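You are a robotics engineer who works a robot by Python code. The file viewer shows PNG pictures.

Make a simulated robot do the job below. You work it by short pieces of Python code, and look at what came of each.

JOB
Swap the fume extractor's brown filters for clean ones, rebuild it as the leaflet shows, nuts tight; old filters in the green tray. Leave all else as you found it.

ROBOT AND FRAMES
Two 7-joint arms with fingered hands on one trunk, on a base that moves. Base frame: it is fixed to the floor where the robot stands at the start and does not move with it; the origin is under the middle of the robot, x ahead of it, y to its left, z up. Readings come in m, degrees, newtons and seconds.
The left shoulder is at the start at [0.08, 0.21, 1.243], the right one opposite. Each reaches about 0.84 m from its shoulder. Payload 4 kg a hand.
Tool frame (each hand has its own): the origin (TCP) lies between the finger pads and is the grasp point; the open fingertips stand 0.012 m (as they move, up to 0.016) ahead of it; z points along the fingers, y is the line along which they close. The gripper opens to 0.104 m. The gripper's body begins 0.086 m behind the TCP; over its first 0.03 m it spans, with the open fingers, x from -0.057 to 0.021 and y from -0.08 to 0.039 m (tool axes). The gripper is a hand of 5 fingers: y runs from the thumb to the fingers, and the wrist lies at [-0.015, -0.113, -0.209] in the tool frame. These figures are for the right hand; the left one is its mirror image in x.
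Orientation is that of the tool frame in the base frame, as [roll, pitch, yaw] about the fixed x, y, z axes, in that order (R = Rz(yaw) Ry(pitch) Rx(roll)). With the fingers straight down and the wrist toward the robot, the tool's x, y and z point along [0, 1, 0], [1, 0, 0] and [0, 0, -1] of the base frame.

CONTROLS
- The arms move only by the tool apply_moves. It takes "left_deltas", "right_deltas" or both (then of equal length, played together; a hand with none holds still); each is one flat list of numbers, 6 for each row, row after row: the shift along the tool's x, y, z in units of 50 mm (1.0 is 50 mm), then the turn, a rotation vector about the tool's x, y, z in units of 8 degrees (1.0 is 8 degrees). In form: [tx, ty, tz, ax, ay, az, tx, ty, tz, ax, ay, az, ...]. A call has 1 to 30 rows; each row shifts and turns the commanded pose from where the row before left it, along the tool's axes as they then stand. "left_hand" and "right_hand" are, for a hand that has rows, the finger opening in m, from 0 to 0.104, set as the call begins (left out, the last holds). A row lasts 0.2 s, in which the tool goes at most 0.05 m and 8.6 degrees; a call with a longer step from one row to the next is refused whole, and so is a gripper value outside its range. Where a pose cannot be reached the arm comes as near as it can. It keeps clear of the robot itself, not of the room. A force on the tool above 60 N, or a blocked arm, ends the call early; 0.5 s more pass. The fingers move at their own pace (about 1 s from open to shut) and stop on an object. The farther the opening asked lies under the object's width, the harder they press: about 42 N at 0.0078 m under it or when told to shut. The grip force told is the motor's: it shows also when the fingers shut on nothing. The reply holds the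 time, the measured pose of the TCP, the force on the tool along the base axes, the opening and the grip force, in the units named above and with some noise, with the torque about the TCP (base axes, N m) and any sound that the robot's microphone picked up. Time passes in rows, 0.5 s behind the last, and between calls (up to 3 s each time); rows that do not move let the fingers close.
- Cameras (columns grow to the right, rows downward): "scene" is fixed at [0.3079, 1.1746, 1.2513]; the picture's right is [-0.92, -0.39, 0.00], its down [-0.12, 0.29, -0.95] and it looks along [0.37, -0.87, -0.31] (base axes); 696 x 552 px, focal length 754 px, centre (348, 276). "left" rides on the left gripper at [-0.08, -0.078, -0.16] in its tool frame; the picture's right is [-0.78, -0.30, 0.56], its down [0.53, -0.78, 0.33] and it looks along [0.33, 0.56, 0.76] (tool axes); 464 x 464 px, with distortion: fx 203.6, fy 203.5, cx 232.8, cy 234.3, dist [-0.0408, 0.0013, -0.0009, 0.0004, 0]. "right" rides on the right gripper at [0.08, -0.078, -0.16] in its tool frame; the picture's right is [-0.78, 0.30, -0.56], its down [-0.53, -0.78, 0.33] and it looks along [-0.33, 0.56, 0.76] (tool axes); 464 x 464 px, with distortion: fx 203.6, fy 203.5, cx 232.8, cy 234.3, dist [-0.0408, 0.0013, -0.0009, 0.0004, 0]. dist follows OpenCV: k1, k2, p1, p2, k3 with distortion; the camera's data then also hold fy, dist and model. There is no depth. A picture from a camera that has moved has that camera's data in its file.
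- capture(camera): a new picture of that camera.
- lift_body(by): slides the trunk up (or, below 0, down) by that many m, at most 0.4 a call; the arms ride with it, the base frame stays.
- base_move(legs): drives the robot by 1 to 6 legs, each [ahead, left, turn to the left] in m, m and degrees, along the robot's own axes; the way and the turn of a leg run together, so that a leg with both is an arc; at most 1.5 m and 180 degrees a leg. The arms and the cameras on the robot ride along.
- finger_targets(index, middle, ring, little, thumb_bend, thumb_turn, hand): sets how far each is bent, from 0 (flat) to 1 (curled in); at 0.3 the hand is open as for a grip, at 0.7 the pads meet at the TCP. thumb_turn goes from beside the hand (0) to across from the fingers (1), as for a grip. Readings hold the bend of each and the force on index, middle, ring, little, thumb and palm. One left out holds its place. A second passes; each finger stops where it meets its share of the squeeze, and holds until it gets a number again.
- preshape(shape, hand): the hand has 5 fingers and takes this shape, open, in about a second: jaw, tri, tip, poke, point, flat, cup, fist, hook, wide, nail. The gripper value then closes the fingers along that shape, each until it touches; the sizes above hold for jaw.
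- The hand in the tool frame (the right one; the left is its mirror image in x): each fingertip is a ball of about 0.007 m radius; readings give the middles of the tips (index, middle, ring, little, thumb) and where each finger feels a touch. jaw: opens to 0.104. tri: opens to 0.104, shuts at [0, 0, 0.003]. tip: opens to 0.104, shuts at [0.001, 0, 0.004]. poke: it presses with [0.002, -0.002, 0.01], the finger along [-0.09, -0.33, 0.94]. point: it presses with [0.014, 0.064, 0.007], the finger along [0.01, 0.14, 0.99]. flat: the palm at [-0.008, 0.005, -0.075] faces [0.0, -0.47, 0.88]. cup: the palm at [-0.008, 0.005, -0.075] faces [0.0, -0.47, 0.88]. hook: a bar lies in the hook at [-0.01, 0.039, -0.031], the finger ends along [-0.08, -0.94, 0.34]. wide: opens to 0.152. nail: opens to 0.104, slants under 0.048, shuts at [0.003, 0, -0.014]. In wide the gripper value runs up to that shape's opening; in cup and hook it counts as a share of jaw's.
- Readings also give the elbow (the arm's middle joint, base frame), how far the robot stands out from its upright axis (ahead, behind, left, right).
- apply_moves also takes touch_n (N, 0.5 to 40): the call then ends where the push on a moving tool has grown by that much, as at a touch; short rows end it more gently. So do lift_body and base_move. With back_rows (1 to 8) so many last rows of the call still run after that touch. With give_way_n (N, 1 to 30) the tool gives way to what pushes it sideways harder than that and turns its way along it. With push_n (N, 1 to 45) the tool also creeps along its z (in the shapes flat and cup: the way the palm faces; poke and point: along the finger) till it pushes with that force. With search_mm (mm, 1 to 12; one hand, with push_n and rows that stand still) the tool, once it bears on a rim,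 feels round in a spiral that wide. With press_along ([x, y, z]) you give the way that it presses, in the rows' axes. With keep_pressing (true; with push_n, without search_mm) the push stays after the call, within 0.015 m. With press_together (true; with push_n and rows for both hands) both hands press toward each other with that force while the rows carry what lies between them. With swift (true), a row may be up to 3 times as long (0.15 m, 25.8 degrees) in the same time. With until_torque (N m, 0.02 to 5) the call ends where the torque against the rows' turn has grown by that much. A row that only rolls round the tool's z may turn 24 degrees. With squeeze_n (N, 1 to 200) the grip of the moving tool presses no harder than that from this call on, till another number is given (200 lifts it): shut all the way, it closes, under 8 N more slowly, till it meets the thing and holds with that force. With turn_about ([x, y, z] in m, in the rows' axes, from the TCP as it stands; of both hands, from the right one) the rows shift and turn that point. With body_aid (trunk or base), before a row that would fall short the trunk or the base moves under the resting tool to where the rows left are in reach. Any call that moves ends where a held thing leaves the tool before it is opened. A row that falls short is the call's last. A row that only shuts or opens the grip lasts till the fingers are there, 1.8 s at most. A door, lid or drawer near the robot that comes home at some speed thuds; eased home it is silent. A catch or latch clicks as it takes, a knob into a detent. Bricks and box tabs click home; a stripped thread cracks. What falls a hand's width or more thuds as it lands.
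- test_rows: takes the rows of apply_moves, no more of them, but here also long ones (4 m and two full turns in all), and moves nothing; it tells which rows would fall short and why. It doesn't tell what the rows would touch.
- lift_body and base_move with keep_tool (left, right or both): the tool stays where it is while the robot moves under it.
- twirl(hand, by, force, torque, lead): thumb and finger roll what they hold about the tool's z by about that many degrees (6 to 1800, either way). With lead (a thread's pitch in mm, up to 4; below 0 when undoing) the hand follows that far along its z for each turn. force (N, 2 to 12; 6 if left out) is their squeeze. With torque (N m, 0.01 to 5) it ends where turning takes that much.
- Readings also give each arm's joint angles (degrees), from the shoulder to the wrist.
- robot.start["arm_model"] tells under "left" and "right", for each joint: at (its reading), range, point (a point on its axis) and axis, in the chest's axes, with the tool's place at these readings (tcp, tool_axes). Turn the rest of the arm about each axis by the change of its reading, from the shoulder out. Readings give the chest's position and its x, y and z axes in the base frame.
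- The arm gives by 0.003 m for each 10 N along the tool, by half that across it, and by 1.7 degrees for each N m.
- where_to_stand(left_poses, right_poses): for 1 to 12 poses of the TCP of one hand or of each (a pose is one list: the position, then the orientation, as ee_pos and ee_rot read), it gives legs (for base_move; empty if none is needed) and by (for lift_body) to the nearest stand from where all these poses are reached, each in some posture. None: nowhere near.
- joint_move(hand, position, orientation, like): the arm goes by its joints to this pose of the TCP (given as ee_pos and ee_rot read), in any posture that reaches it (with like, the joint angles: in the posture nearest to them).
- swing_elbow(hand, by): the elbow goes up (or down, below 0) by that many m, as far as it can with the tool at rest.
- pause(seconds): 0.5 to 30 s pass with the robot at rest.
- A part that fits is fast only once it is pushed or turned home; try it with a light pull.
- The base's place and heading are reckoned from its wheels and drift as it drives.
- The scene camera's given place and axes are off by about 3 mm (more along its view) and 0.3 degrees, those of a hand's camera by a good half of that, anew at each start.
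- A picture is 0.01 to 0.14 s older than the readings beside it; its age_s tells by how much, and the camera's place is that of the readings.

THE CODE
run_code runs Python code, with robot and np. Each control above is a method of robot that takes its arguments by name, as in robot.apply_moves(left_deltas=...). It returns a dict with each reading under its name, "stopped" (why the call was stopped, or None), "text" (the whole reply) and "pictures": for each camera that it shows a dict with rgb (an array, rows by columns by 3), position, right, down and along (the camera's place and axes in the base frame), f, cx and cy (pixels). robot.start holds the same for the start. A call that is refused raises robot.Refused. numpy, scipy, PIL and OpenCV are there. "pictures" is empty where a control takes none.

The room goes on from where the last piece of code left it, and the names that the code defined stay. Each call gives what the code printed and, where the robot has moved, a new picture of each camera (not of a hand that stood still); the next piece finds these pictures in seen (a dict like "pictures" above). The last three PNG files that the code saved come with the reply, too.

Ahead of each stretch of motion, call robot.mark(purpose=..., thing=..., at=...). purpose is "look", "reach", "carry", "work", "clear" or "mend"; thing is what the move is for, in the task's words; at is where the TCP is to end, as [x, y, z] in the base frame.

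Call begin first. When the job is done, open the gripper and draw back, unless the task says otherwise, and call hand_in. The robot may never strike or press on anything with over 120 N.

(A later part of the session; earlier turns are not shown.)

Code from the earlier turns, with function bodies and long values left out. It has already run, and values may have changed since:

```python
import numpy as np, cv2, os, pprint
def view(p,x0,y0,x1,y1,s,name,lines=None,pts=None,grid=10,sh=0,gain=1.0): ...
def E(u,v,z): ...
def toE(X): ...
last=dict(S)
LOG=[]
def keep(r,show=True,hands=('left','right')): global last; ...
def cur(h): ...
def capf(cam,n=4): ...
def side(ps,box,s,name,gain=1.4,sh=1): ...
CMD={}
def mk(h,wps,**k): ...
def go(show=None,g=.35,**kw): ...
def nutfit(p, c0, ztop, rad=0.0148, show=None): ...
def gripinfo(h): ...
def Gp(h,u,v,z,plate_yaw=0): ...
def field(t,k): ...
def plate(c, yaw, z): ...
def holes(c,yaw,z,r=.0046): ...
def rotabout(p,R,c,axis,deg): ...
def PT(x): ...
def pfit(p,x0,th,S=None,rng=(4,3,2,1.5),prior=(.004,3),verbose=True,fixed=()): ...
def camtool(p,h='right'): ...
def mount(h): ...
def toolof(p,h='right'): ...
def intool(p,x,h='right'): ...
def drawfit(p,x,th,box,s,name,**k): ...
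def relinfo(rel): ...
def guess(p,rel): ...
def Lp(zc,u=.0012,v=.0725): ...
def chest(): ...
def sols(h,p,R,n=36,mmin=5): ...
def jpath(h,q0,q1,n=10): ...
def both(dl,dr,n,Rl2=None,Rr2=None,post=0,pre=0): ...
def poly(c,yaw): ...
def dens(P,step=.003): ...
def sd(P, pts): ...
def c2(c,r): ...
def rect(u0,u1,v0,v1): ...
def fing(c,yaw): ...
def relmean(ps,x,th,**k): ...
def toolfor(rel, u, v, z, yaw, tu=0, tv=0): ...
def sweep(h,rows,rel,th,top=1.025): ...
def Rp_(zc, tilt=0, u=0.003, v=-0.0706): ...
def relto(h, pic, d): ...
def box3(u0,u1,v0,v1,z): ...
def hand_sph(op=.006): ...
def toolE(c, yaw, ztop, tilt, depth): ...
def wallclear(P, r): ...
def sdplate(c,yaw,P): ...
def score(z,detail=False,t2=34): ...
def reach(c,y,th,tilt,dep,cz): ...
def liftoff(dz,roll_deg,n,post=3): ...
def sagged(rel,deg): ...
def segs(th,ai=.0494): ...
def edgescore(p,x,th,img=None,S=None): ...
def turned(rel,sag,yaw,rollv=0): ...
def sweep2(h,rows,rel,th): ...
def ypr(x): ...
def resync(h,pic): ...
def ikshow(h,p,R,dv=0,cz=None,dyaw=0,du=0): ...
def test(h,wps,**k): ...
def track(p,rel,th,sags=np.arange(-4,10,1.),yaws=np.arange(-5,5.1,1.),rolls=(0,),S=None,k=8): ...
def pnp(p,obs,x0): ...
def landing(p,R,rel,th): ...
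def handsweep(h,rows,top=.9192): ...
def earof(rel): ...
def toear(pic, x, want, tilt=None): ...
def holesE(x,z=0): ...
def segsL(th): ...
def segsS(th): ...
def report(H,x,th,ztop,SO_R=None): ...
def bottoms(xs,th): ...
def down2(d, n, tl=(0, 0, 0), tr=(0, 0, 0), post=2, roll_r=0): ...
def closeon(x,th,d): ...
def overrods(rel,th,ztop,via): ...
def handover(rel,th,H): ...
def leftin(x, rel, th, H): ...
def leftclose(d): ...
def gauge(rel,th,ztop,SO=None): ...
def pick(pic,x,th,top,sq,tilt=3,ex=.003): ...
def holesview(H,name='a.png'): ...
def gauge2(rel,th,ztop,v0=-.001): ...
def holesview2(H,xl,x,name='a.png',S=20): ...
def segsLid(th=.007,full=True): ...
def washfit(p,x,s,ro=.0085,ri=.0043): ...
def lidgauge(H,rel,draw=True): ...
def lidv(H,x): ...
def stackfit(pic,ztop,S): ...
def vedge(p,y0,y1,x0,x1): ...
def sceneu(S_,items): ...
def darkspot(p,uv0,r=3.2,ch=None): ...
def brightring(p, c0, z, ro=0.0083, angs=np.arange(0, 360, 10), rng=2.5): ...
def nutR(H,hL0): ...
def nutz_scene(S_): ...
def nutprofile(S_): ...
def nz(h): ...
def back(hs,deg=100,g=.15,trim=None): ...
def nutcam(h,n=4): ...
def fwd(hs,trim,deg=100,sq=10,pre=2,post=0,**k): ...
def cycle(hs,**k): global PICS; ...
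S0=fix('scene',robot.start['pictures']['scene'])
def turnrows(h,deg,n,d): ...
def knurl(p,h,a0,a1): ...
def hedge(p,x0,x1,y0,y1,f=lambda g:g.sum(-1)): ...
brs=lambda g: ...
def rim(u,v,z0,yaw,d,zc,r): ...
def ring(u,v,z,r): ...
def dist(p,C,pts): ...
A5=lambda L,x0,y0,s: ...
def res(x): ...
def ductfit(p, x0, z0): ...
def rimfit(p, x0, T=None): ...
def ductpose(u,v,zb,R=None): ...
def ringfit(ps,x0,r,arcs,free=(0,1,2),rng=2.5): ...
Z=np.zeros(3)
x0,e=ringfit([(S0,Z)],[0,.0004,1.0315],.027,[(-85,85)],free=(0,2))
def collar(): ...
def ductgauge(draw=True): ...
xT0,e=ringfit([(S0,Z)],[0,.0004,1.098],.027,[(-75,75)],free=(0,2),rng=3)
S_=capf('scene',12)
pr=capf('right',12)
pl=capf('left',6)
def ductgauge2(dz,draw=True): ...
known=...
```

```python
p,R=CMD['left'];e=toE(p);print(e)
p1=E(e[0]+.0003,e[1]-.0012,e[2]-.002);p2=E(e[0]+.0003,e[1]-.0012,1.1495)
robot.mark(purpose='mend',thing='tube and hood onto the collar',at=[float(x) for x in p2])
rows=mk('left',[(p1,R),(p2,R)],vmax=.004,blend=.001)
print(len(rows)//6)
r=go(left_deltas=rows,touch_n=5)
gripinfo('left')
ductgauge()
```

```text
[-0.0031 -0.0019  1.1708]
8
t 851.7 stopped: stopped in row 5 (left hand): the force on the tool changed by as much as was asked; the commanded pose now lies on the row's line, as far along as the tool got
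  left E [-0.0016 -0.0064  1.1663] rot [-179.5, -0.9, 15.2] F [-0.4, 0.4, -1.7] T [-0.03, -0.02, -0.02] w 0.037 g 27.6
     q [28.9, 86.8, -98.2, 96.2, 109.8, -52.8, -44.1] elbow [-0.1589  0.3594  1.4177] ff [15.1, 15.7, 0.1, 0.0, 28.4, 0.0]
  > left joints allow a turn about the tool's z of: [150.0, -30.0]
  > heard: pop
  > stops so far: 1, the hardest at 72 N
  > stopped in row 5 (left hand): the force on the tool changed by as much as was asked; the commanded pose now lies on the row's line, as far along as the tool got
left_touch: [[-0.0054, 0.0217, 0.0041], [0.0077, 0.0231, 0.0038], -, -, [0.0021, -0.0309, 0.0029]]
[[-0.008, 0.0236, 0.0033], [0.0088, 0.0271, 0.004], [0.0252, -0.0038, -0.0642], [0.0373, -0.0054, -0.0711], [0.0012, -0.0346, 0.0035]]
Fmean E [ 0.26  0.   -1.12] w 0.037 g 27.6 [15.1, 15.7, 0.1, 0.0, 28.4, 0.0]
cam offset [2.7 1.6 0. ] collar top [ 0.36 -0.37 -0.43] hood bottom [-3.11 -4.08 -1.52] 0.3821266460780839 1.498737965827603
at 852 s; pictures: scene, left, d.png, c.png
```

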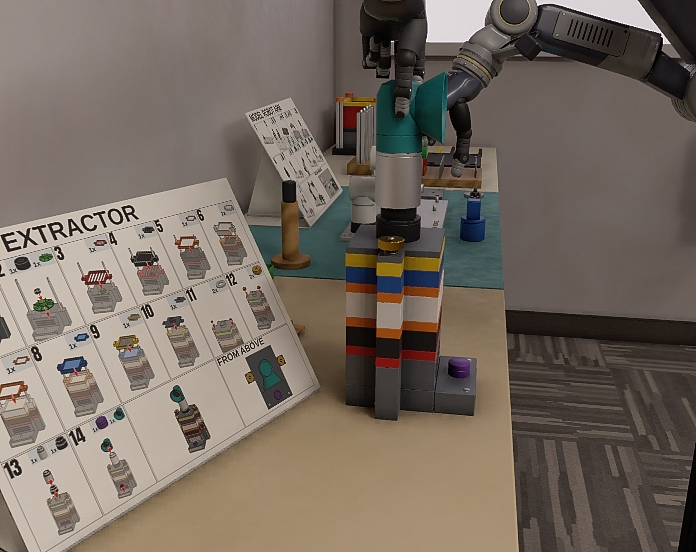

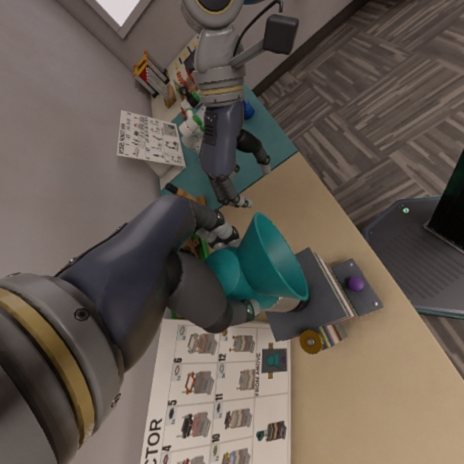

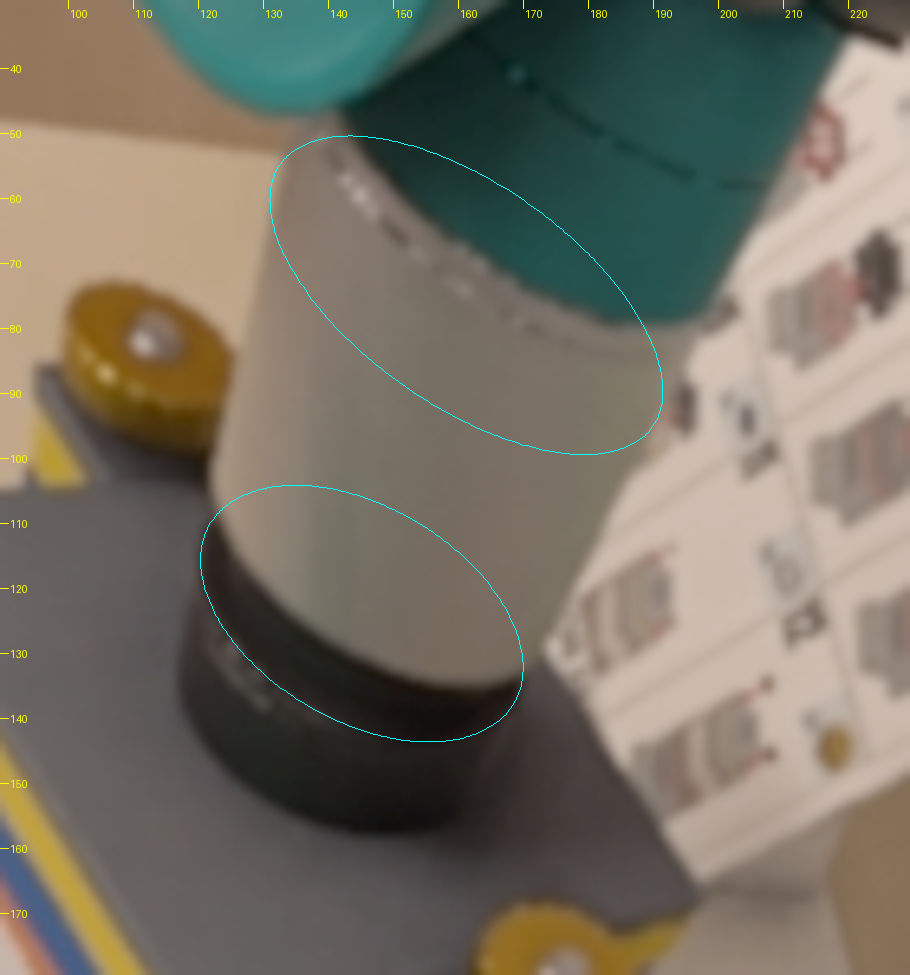

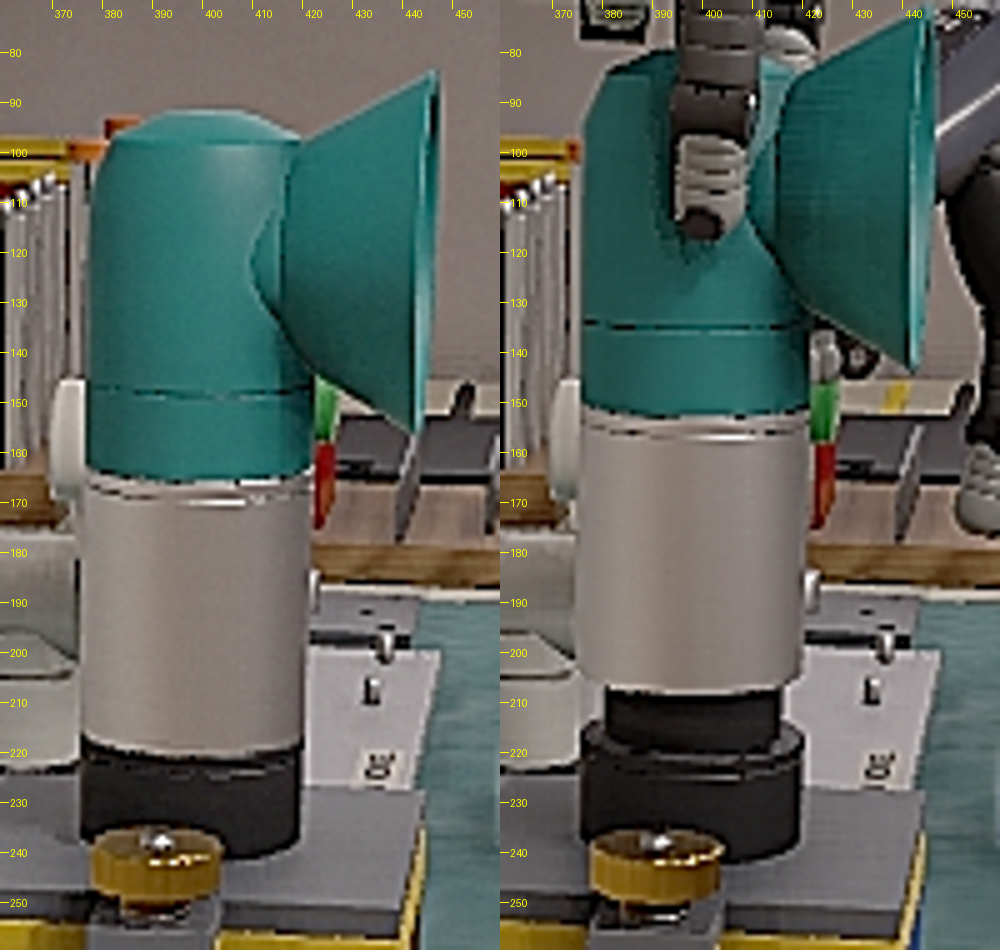

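```python
print(LOG[-1])
ductgauge2(.015)
S1=capf('scene',16)
side([S_,S1],(360,120,440,250),7,'e.png',gain=1.5)
```

```text
time_s: 851.7
left_ee_pos: [0.5956, 0.3126, 1.1663]
left_ee_rot: [-179.5, -0.9, 15.2]
left_contact_force: [-0.4, 0.4, -1.7]
left_ft_torque: [-0.03, -0.02, -0.02]
left_gripper_width: 0.037
left_grasp_force: 27.6
left_shape: tri
left_bend: [0.57, 0.55, 1.0, 1.0, 0.55, 1.0]
left_finger forces: [15.1, 15.7, 0.1, 0.0, 28.4, 0.0]
left_fingertips: [[-0.008, 0.0236, 0.0033], [0.0088, 0.0271, 0.004], [0.0252, -0.0038, -0.0642], [0.0373, -0.0054, -0.0711], [0.0012, -0.0346, 0.0035]]
left_touch: [[-0.0054, 0.0217, 0.0041], [0.0077, 0.0231, 0.0038], -, -, [0.0021, -0.0309, 0.0029]]
left_joint angles: [28.9, 86.8, -98.2, 96.2, 109.8, -52.8, -44.1]
left_elbow: [0.3605, 0.634, 1.4177]
right_ee_pos: [0.6076, 0.1351, 1.0578]
right_ee_rot: [179.8, -0.2, 131.3]
right_contact_force: [0.1, -0.1, -0.1]
right_ft_torque: [0.01, 0.0, 0.0]
right_gripper_width: 0.0499
right_grasp_force: 0.1
right_shape: tri
right_bend: [0.5, 0.51, 0.95, 0.97, 0.5, 1.0]
right_finger forces: [0.0, 0.1, 0.0, 0.1, 0.0, 0.0]
right_fingertips: [[0.0092, 0.0318, 0.0036], [-0.0081, 0.0321, 0.0035], [-0.0246, -0.0076, -0.0558], [-0.0376, -0.0078, -0.062], [-0.0005, -0.0332, 0.0027]]
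right_joint angles: [16.9, -25.9, -6.9, 131.0, 13.1, -71.4, -26.1]
right_elbow: [0.2588, -0.0297, 1.1695]
left joints allow a turn about the tool's z of: [150.0, -30.0]
trunk travel left (down, up): [-0.806, 0.034]
robot x, y, heading: [0.2345, 0.1494, 26.9]
stands out: [0.483, 0.27, 0.435, 0.291]
chest position: [0.2379, 0.1522, 1.4302]
chest axes: [[0.8898, 0.4563, -0.0026], [-0.4563, 0.8898, 0.0002], [0.0024, 0.001, 1.0]]
heard: pop
stops so far: 1, the hardest at 72 N
stopped in row 5 (left hand): the force on the tool changed by as much as was asked; the commanded pose now lies on the row's line, as far along as the tool got
cam offset [2.7 1.6 0. ] tube bottom [ 0.85 -1.18 14.59] hood bottom [ 1.14 -0.42 14.82] 0.10716021081599579 0.2644988627264082
at 852 s; pictures: d.png, c.png, e.png
```

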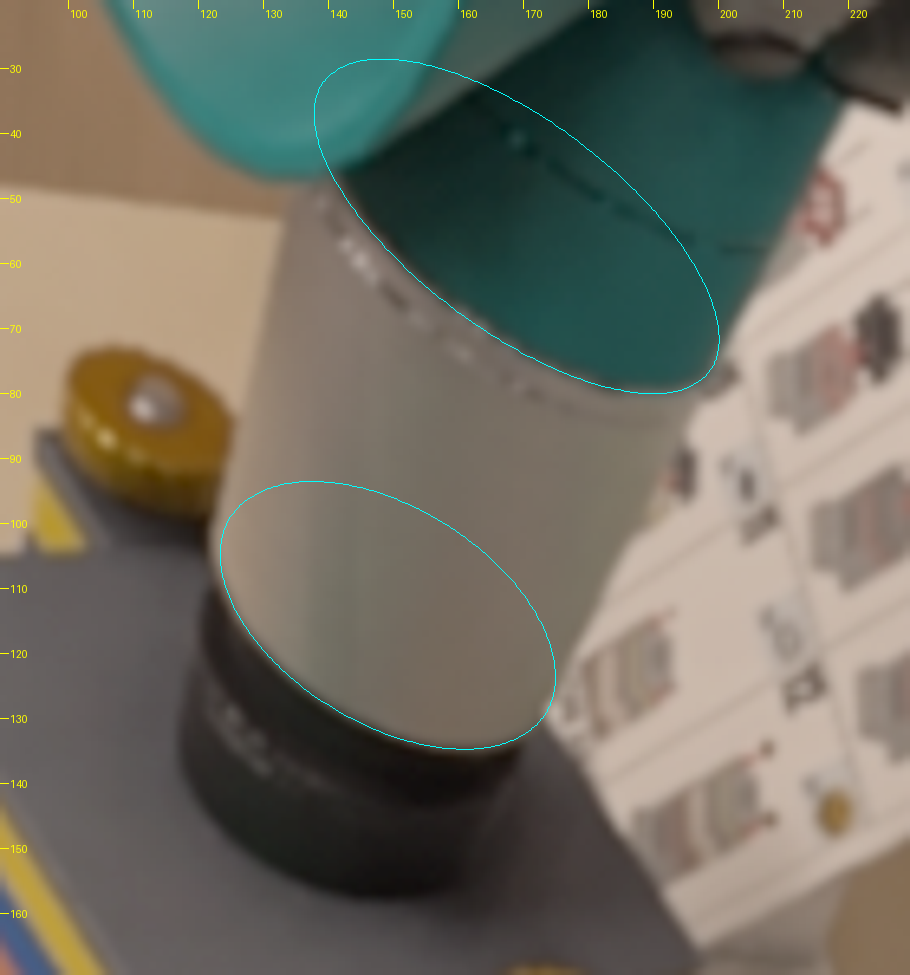

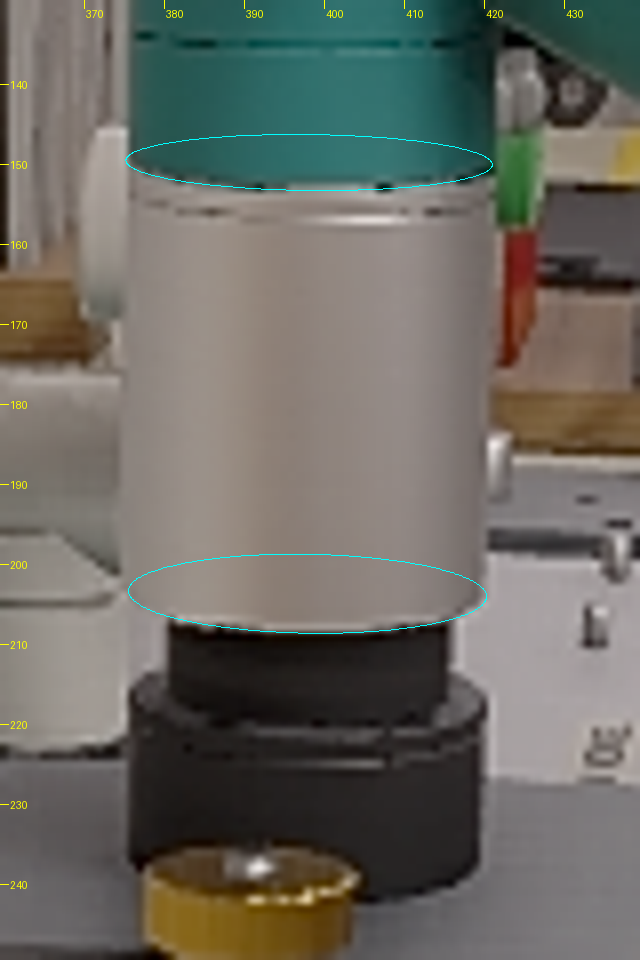

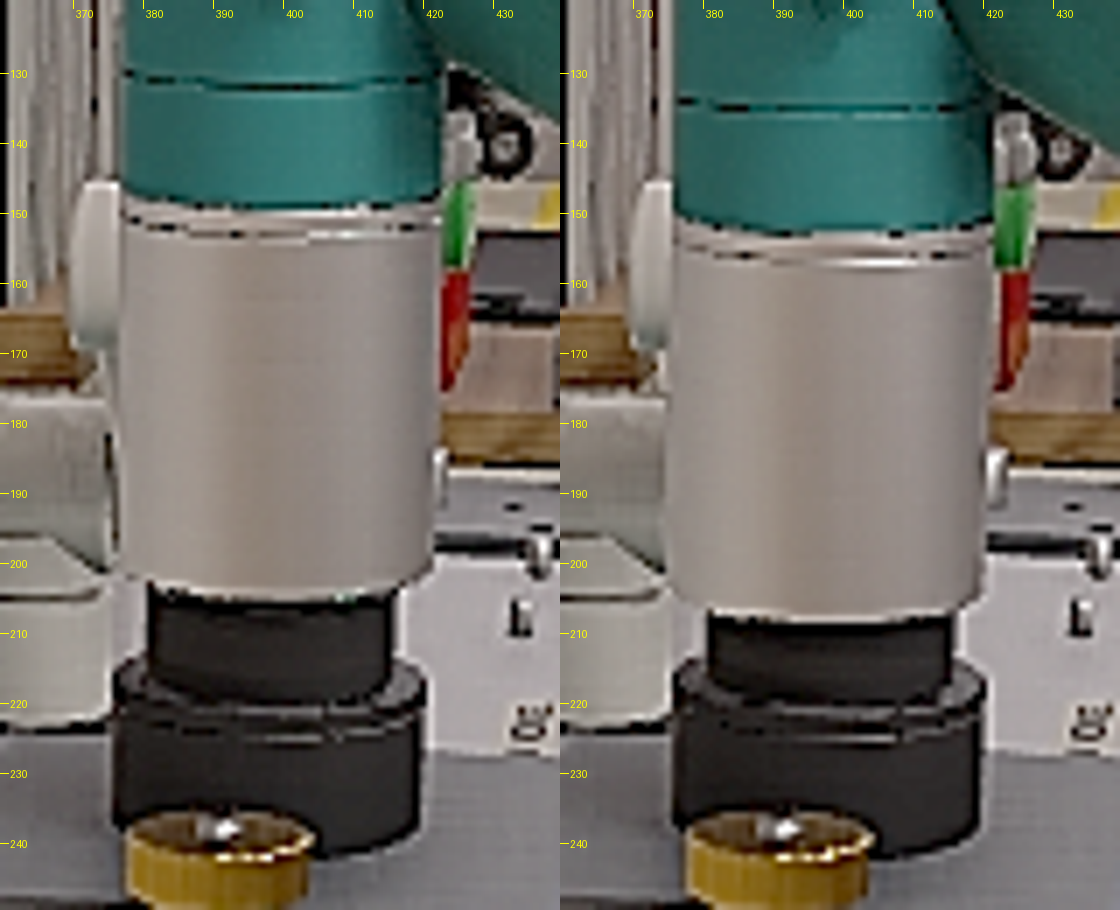

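```python
r=robot.pause(seconds=2.0);keep(r,hands=('left',));gripinfo('left')
print(LOG[8][:1500])
```

```text
t 853.7 stopped: None
  left E [-0.0034 -0.0046  1.1658] rot [-179.6, -1.0, 15.2] F [-0.9, -0.4, -1.5] T [-0.02, 0.0, -0.04] w 0.037 g 27.9
     q [28.9, 86.8, -98.2, 96.3, 109.8, -52.8, -44.1] elbow [-0.1572  0.3579  1.4166] ff [15.0, 15.8, 0.1, 0.0, 28.5, 0.0]
  > stops so far: 1, the hardest at 72 N
left_touch: [[-0.0058, 0.0213, 0.0036], [0.0086, 0.0231, 0.0037], -, -, [0.0022, -0.0306, 0.0025]]
[[-0.008, 0.0236, 0.0033], [0.0088, 0.0271, 0.004], [0.0252, -0.0038, -0.0642], [0.0373, -0.0054, -0.0711], [0.0012, -0.0346, 0.0035]]
Fmean E [-0.1   0.19 -1.66] w 0.037 g 27.9 [15.0, 15.8, 0.1, 0.0, 28.5, 0.0]
time_s: 75.5
left_ee_pos: [0.4541, 0.5787, 1.11]
left_ee_rot: [179.8, -0.1, 78.3]
left_contact_force: [0.3, -0.4, -0.3]
left_ft_torque: [-0.01, -0.01, 0.01]
left_gripper_width: 0.1037
left_grasp_force: 0.1
left_shape: jaw
left_bend: [0.3, 0.3, 0.3, 0.3, 0.3, 0.97]
left_finger forces: [0.1, 0.0, 0.0, 0.0, 0.1, 0.0]
left_fingertips: [[-0.0059, 0.0579, 0.0031], [0.0113, 0.058, 0.0041], [0.0284, 0.0608, -0.0003], [0.042, 0.0567, -0.0189], [0.0002, -0.0589, 0.002]]
left_joint angles: [97.0, 35.0, -81.5, 113.2, 60.3, -83.4, -35.2]
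left_elbow: [0.1, 0.5043, 1.1852]
right_ee_pos: [0.6136, 0.255, 1.0226]
right_ee_rot: [-179.4, 0.1, 117.9]
right_contact_force: [1.8, 0.9, -0.1]
right_ft_torque: [0.01, 0.0, 0.0]
right_gripper_width: 0.0244
right_grasp_force: 8.3
right_shape: tip
right_bend: [0.61, 1.0, 1.0, 1.0, 0.6, 1.0]
right_finger forces: [8.8, 0.1, 0.0, 0.0, 7.1, 0.0]
right_fingertips: [[0.0001, 0.0179, 0.0039], [-0.0082, -0.0024, -0.0588], [-0.0252, -0.0045, -0.0645], [-0.0371, -0.0061, -0.07], [0.0006, -0.0209, 0.0027]]
right_touch: [[0.0007, 0.0143, 0.0039], -, -, -, [0.0008, -0.0158, 0.0026]]
right_joint angles: [61.1, 32.2, -116.6, 112.9, -3.7, -79.4, 63.6]
right_elbow: [0.5299, -0.1096, 1.1855]
trunk travel left (down, up): [-0.808, 0.032]
robot x, y, heading: [0.2345, 0.1494, 26.9]
stands out: [0.472, 0.27, 0.446, 0.437]
chest position: [0.2363, 0.1533, 1.4326]
chest axes: [[0.8898, 0.4564, -0.0019], [-0.4564, 0.8898, -0.0005], [0.0015, 0.0013, 1.0]]
heard: pop
fingers rolled
at 854 s; pictures: scene
```

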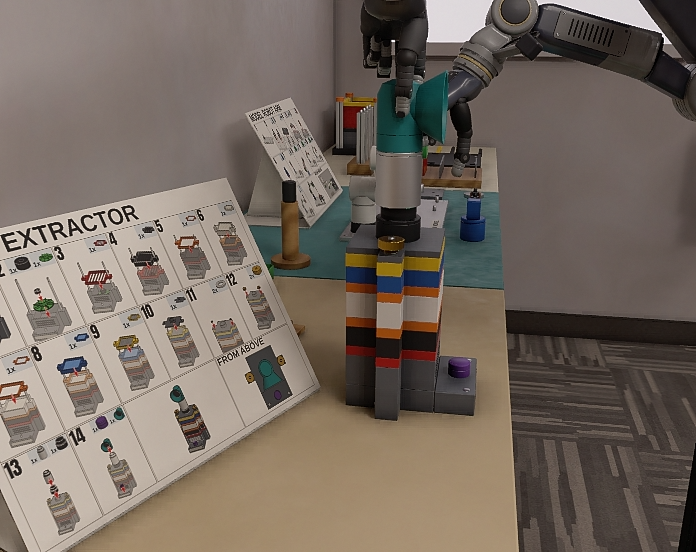

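```python
def vrows(h,dzs,du=None):
    R=cur(h)[1];out=[]
    for i,d in enumerate(dzs):
        w=np.array([0,0,d])+(0 if du is None else np.array(du)/len(dzs))
        out+=list(R.T@w/.05)+[0,0,0]
    return [float(x) for x in out]
robot.mark(purpose='mend',thing='tube and hood onto the collar',at=[float(x) for x in E(-.0028,-.0045,1.150)])
r=go(left_deltas=vrows('left',[-.0015,-.002,-.0025,-.0025,-.0025,-.002,-.0015,-.001,-.001,-.001,-.001]),touch_n=3.5)
gripinfo('left')
ductgauge()
```

```text
t 856.3 stopped: stopped in row 10 (left hand): the force on the tool changed by as much as was asked; the commanded pose now lies on the row's line, as far along as the tool got
  left E [-0.0037 -0.0029  1.1515] rot [-179.7, -1.0, 15.2] F [-0.7, 0.0, 0.2] T [-0.07, -0.02, 0.01] w 0.037 g 28.0
     q [29.1, 84.8, -99.4, 95.6, 108.3, -51.9, -45.0] elbow [-0.1588  0.3551  1.4073] ff [15.3, 15.8, 0.1, 0.0, 28.3, 0.1]
  > left joints allow a turn about the tool's z of: [150.0, -20.0]
  > heard: snap
  > stops so far: 1, the hardest at 72 N
  > stopped in row 10 (left hand): the force on the tool changed by as much as was asked; the commanded pose now lies on the row's line, as far along as the tool got
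left_touch: [[-0.0059, 0.021, 0.0042], [0.0078, 0.0221, 0.0037], -, -, [0.0022, -0.0311, 0.0031]]
[[-0.008, 0.0236, 0.0033], [0.0088, 0.0271, 0.004], [0.0252, -0.0038, -0.0642], [0.0373, -0.0054, -0.0711], [0.0012, -0.0346, 0.0035]]
Fmean E [-0.1   0.19 -1.66] w 0.037 g 28.0 [15.3, 15.8, 0.1, 0.0, 28.3, 0.1]
cam offset [2.4 1.9 0. ] collar top [ 0.33 -0.65  0.64] hood bottom [0.5  0.   0.82] 0.20060898838840419 0.2088109359296622
at 856 s; pictures: scene, left, d.png, c.png
```

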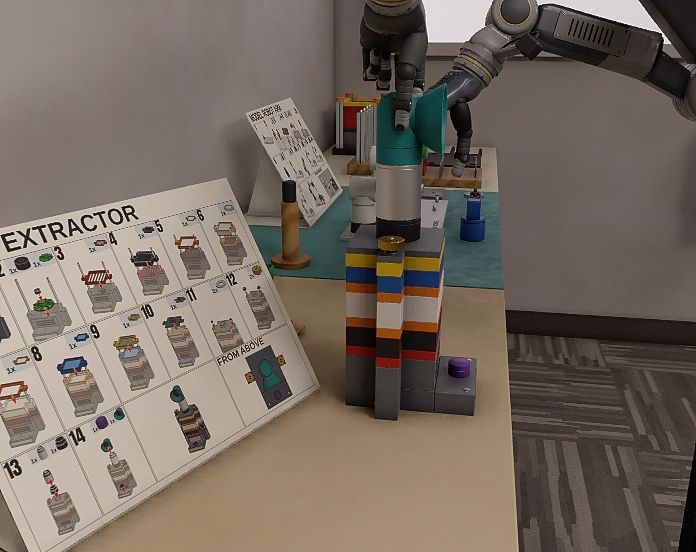

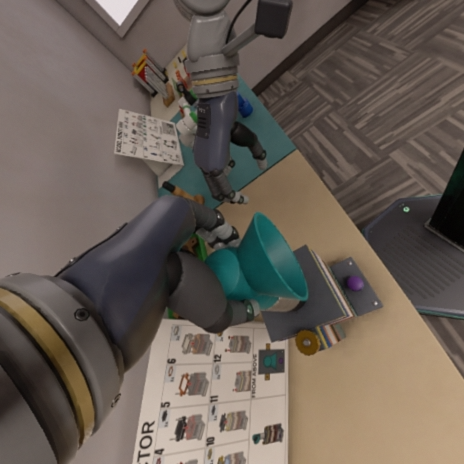

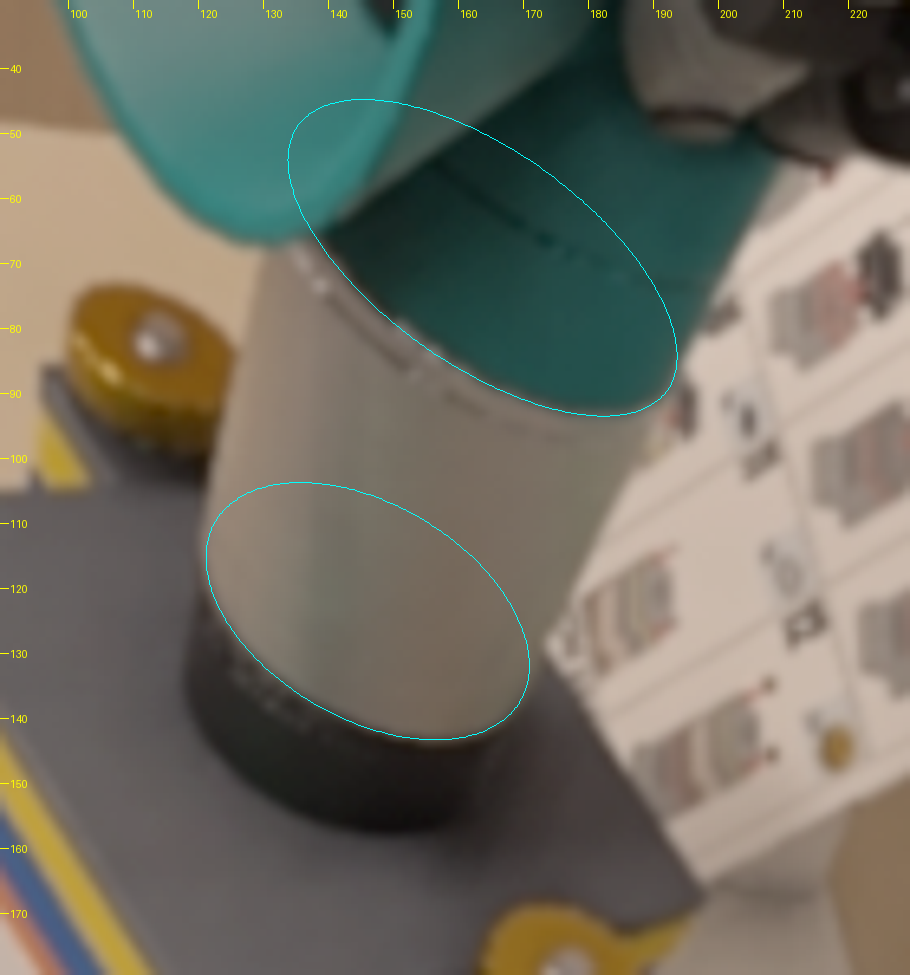

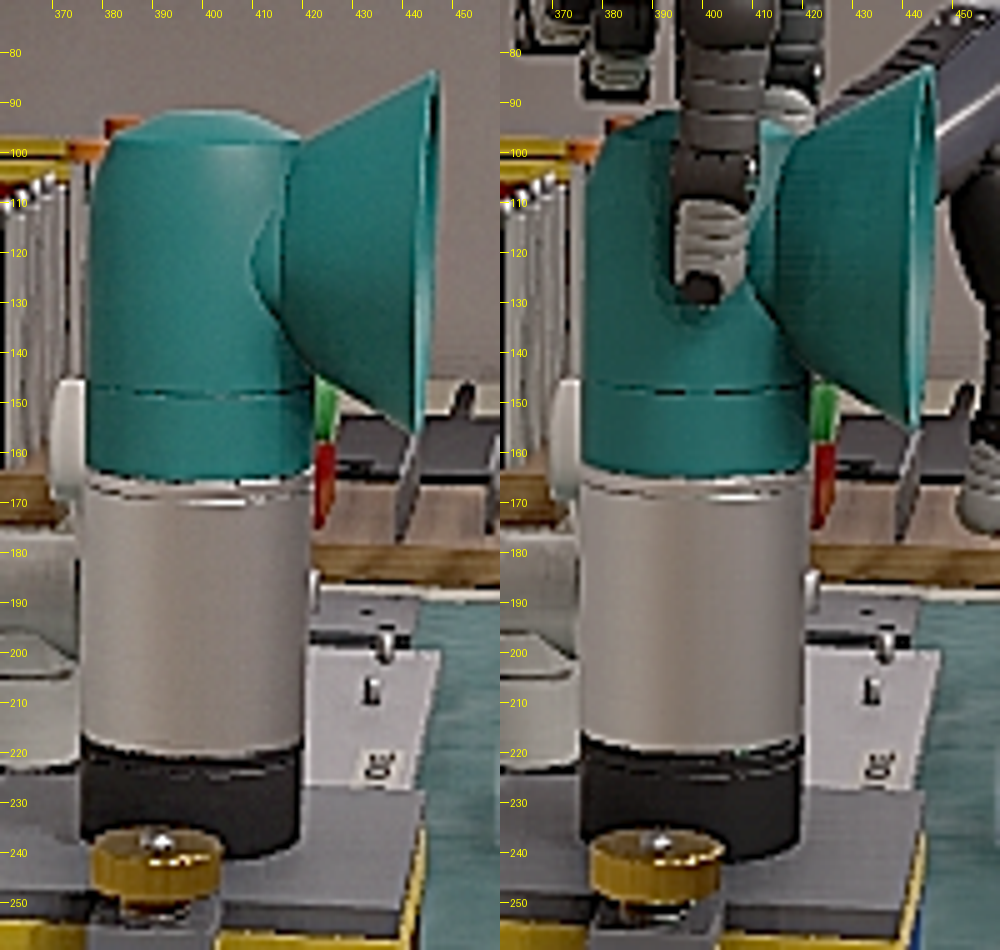

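```python
robot.mark(purpose='work',thing='press the duct home',at=[float(x) for x in E(-.003,-.0035,1.150)])
r=go(left_deltas=vrows('left',[-.001,-.001,-.001,-.001,-.001,-.0005,0,0,0]))
gripinfo('left')
ductgauge()
```

```text
t 858.2 stopped: None
  left E [-0.0028 -0.0026  1.1504] rot [-179.7, -1.2, 15.1] F [-1.6, 1.7, 8.6] T [0.02, 0.0, -0.03] w 0.0375 g 28.1
     q [29.0, 84.4, -99.5, 95.4, 108.0, -51.8, -45.2] elbow [-0.16    0.3585  1.404 ] ff [14.9, 15.8, 0.0, 0.0, 29.5, 0.0]
  > left joints allow a turn about the tool's z of: [150.0, -20.0]
  > heard: pop
  > stops so far: 1, the hardest at 72 N
    left measured-commanded mm [0.8915 0.3086 4.4   ] deg [ 0.05 -0.19 -0.1 ]
left_touch: [[-0.0057, 0.0204, 0.0033], [0.0081, 0.0232, 0.0029], -, -, [0.0024, -0.0311, 0.0034]]
[[-0.008, 0.0236, 0.0033], [0.0097, 0.0273, 0.0028], [0.0252, -0.0038, -0.0642], [0.0373, -0.0054, -0.0711], [0.0012, -0.0346, 0.0035]]
Fmean E [-1.7   1.2   7.78] w 0.0375 g 28.1 [14.9, 15.8, 0.0, 0.0, 29.5, 0.0]
cam offset [3.7 2.5 0. ] collar top [ 0.07 -0.47 -0.88] hood bottom [ 0.38  0.4  -0.44] 0.10153985501768423 0.2976097376129452
at 858 s; pictures: scene, d.png, c.png
```

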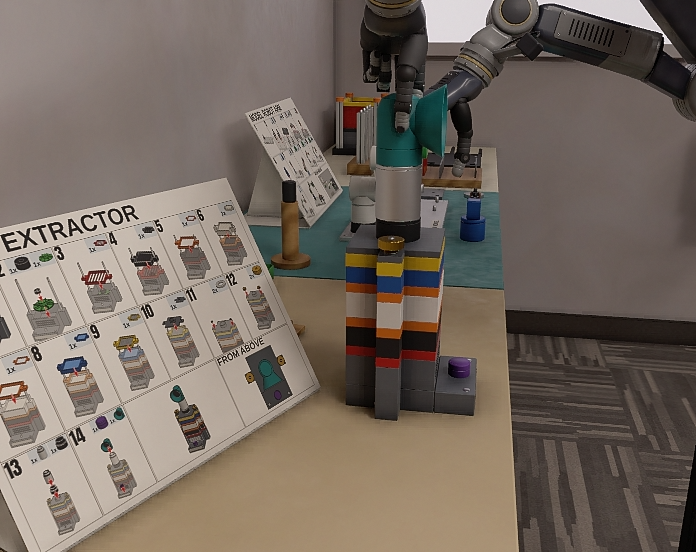

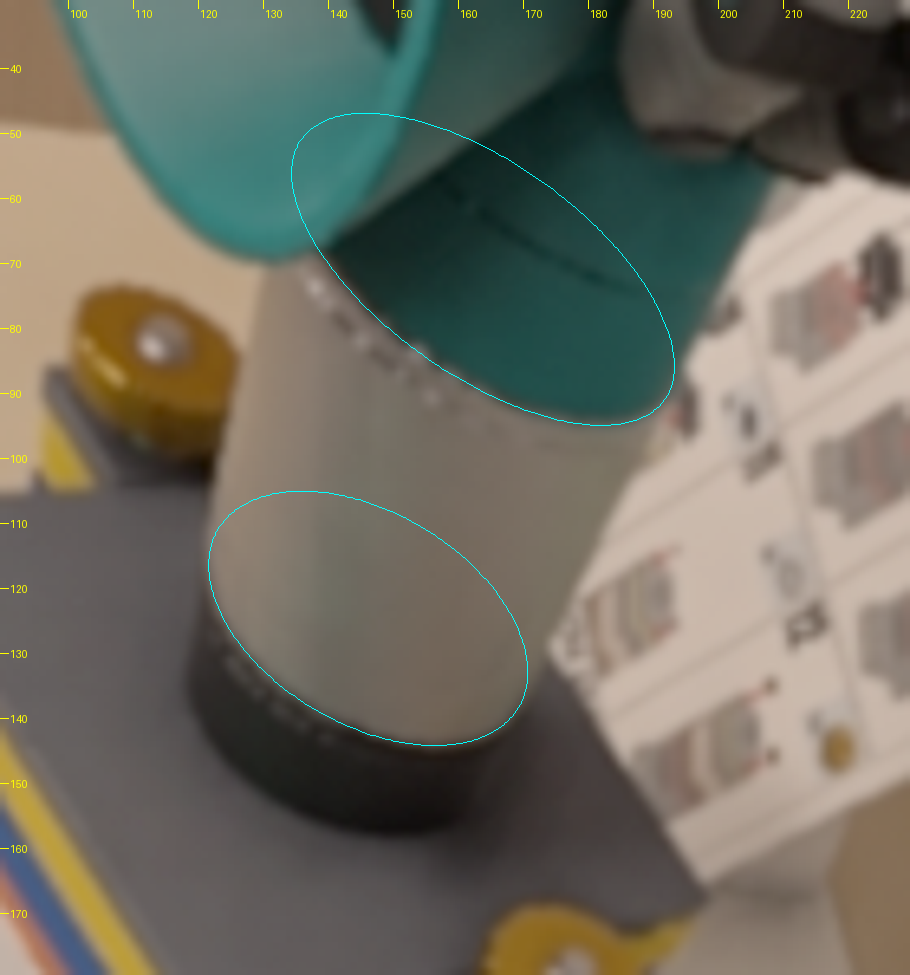

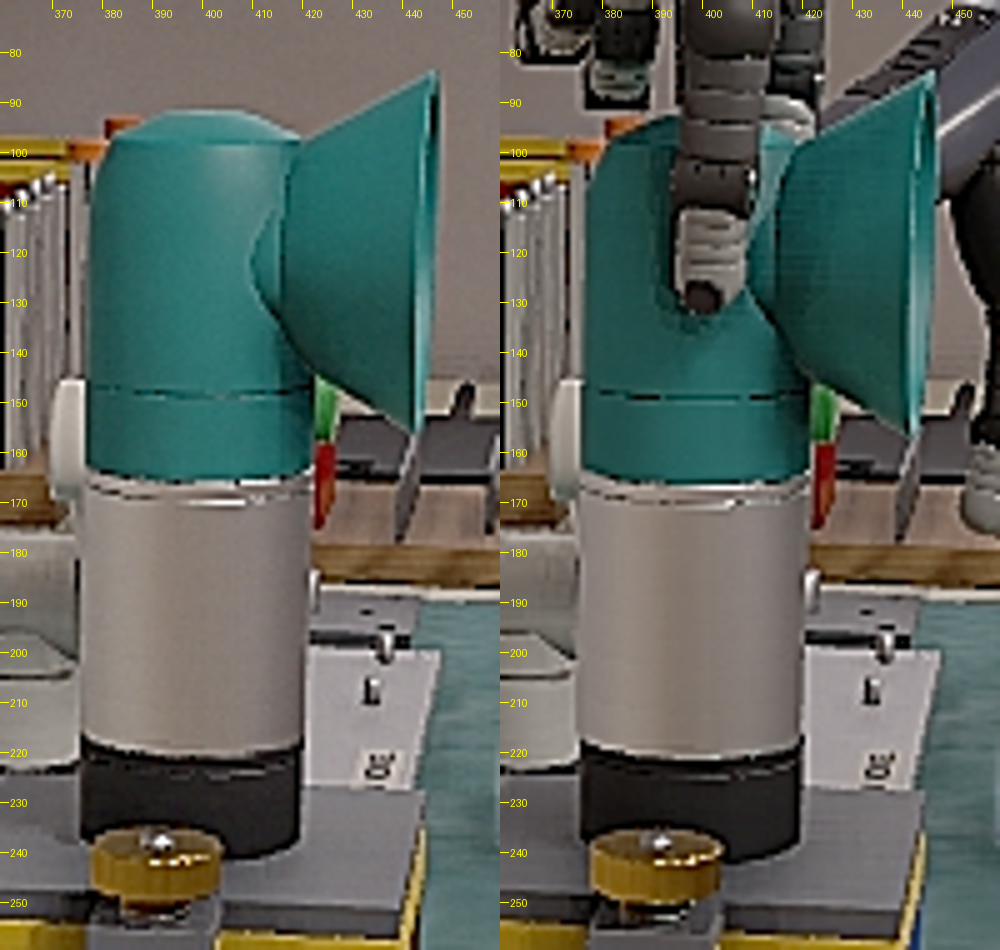

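```python
r=robot.pause(seconds=3.0);keep(r,hands=('left',));gripinfo('left')
print(ductgauge(False))
```

```text
t 861.2 stopped: None
  left E [-0.0027 -0.0026  1.1503] rot [-179.7, -1.2, 15.1] F [-1.1, 0.6, 8.4] T [0.01, 0.0, 0.04] w 0.0375 g 28.0
     q [29.1, 84.4, -99.5, 95.4, 108.0, -51.8, -45.2] elbow [-0.1571  0.3552  1.4026] ff [14.6, 16.0, 0.0, 0.0, 29.5, 0.0]
  > stops so far: 1, the hardest at 72 N
left_touch: [[-0.006, 0.0195, 0.0045], [0.0079, 0.0233, 0.0024], -, -, [0.0021, -0.031, 0.003]]
[[-0.008, 0.0236, 0.0033], [0.0097, 0.0273, 0.0028], [0.0252, -0.0038, -0.0642], [0.0373, -0.0054, -0.0711], [0.0012, -0.0346, 0.0035]]
Fmean E [-1.33  1.08  8.32] w 0.0375 g 28.0 [14.6, 16.0, 0.0, 0.0, 29.5, 0.0]
cam offset [3.6 2.4 0. ] collar top [ 0.35 -0.35 -0.97] hood bottom [ 0.21  0.63 -0.43] 0.10122388683192401 0.2955240228510093
(array([ 0.0003, -0.0004, -0.001 ]), array([ 0.0002,  0.0006, -0.0004]))
at 861 s; pictures: scene
```

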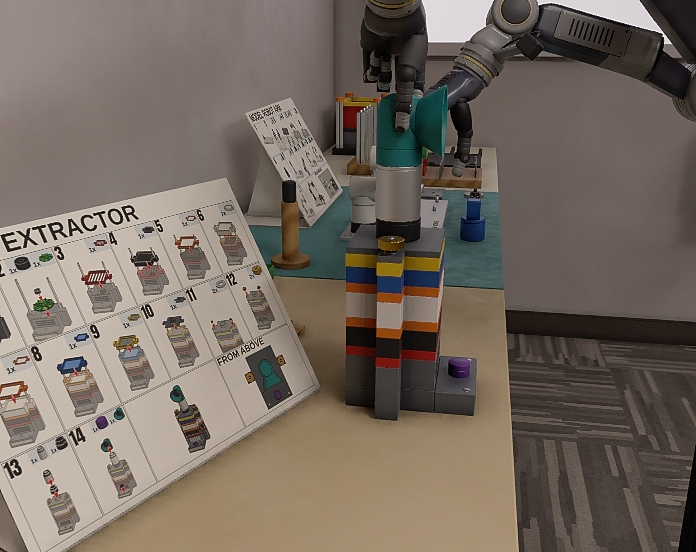

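```python
SA=capf('scene',16);RA=capf('right',12)
robot.mark(purpose='work',thing='check the duct with a light pull',at=[float(x) for x in E(-.003,-.003,1.152)])
r=go(left_deltas=vrows('left',[.001,.0012,.0012,.001,0,0,0]))
gripinfo('left')
ductgauge()
SB=capf('scene',16)
```

```text
t 862.6 stopped: None
  left E [-0.0021 -0.0026  1.1496] rot [-179.6, -1.0, 15.3] F [0.1, -0.4, -0.8] T [-0.03, 0.0, -0.01] w 0.0374 g 28.0
     q [29.0, 84.5, -99.3, 95.5, 107.9, -52.0, -44.9] elbow [-0.1598  0.3609  1.4026] ff [14.6, 15.9, 0.0, 0.0, 28.1, 0.0]
  > left joints allow a turn about the tool's z of: [150.0, -20.0]
  > heard: snap
  > stops so far: 1, the hardest at 72 N
    left measured-commanded mm [ 1.2965  0.2387 -2.34  ] deg [0.08 0.09 0.14]
left_touch: [[-0.0063, 0.022, 0.0041], [0.0076, 0.0239, 0.0039], -, -, [0.0016, -0.0307, 0.0027]]
[[-0.008, 0.0236, 0.0033], [0.0093, 0.0273, 0.004], [0.0252, -0.0038, -0.0642], [0.0373, -0.0054, -0.0711], [0.0012, -0.0346, 0.0035]]
Fmean E [-0.42  0.24 -0.61] w 0.0374 g 28.0 [14.6, 15.9, 0.0, 0.0, 28.1, 0.0]
cam offset [3.7 2.6 0. ] collar top [ 0.44 -0.38 -0.39] hood bottom [ 1.    0.45 -0.2 ] 0.2001556959445365 0.24924595097888572
at 863 s; pictures: scene, d.png, c.png
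```

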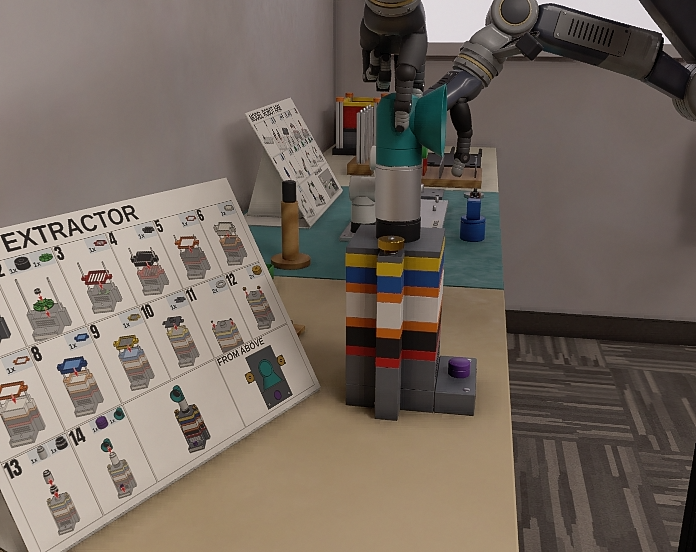

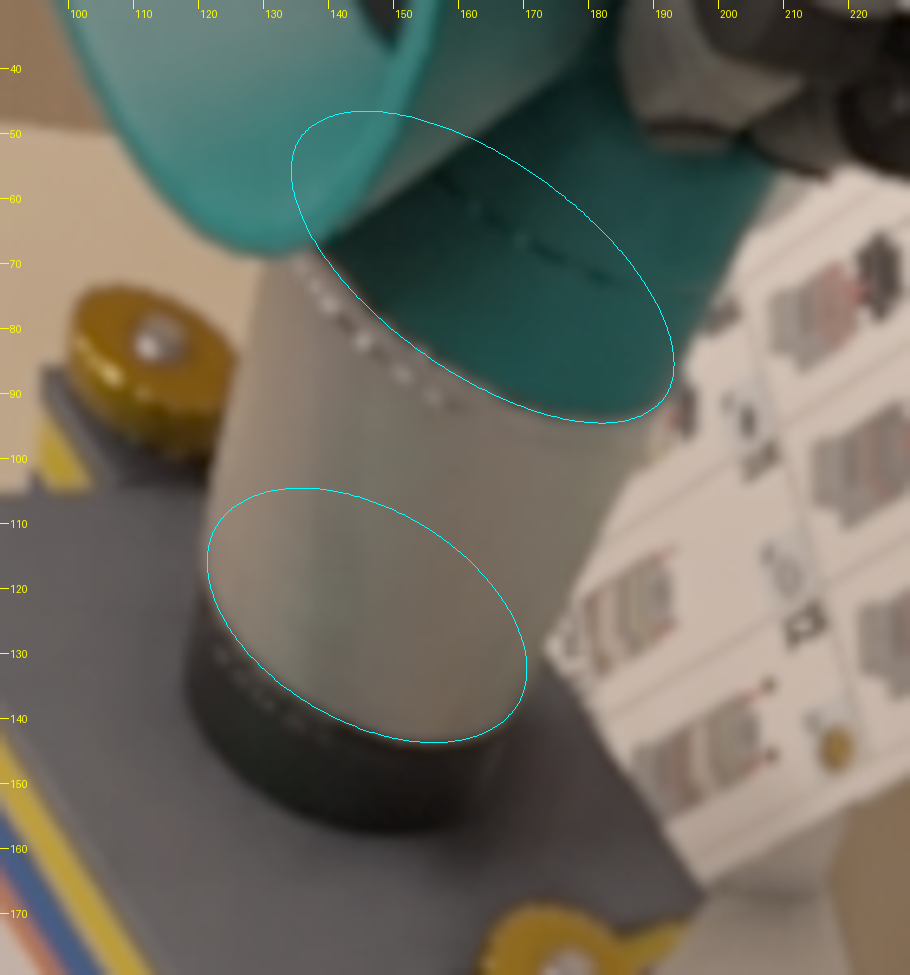

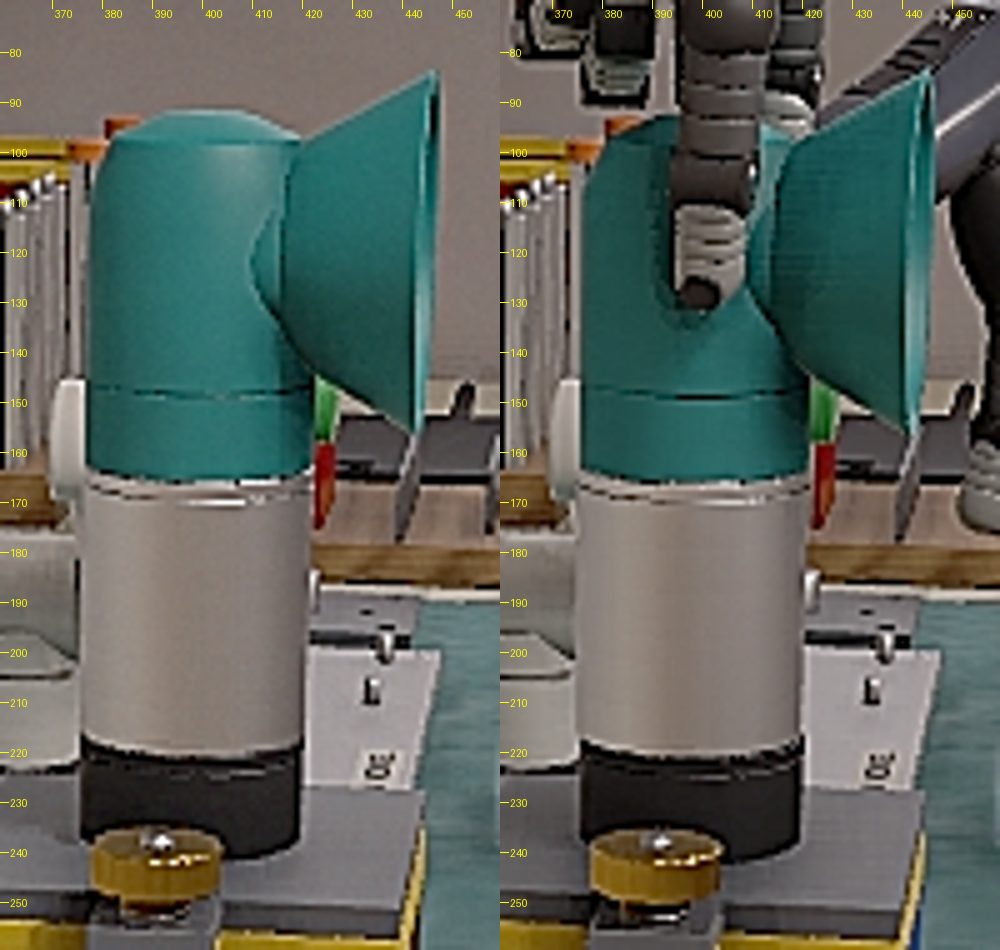

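```python
print('before',last['time_s'])
robot.mark(purpose='work',thing='check the duct with a light pull',at=[float(x) for x in E(-.0025,-.0027,1.1515)])
r=go(left_deltas=vrows('left',[.0006,.0007,.0007,0,0,0,0]))
gripinfo('left')
ductgauge()
SC=capf('scene',16)
side([SB,SC],(365,140,435,250),8,'e.png',gain=1.6)
```

```text
before 862.6
t 864.1 stopped: None
  left E [-0.0021 -0.0037  1.1542] rot [-179.6, -0.9, 15.3] F [0.5, 0.5, -2.2] T [-0.03, 0.04, 0.04] w 0.0376 g 27.5
     q [28.9, 84.7, -99.0, 95.5, 108.1, -52.3, -44.9] elbow [-0.1602  0.3571  1.4062] ff [16.2, 15.7, 0.0, 0.0, 28.8, 0.1]
  > left joints allow a turn about the tool's z of: [150.0, -20.0]
  > stops so far: 1, the hardest at 72 N
    left measured-commanded mm [ 0.7935 -0.9639  1.079 ] deg [0.02 0.16 0.09]
left_touch: [[-0.0058, 0.02, 0.0036], [0.0082, 0.0225, 0.0041], -, -, [0.005, -0.0311, 0.0027]]
[[-0.0065, 0.0241, 0.0045], [0.0085, 0.0273, 0.0041], [0.0252, -0.0038, -0.0642], [0.0373, -0.0054, -0.0711], [0.0032, -0.0351, 0.0034]]
Fmean E [-0.42 -0.47 -1.84] w 0.0376 g 27.5 [16.2, 15.7, 0.0, 0.0, 28.8, 0.1]
cam offset [2.3 1.6 0. ] collar top [ 0.49 -0.68  1.95] hood bottom [ 2.75 -0.19  2.26] 0.29836315458014523 0.39236685885182326
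at 864 s; pictures: scene, d.png, c.png, e.png
```

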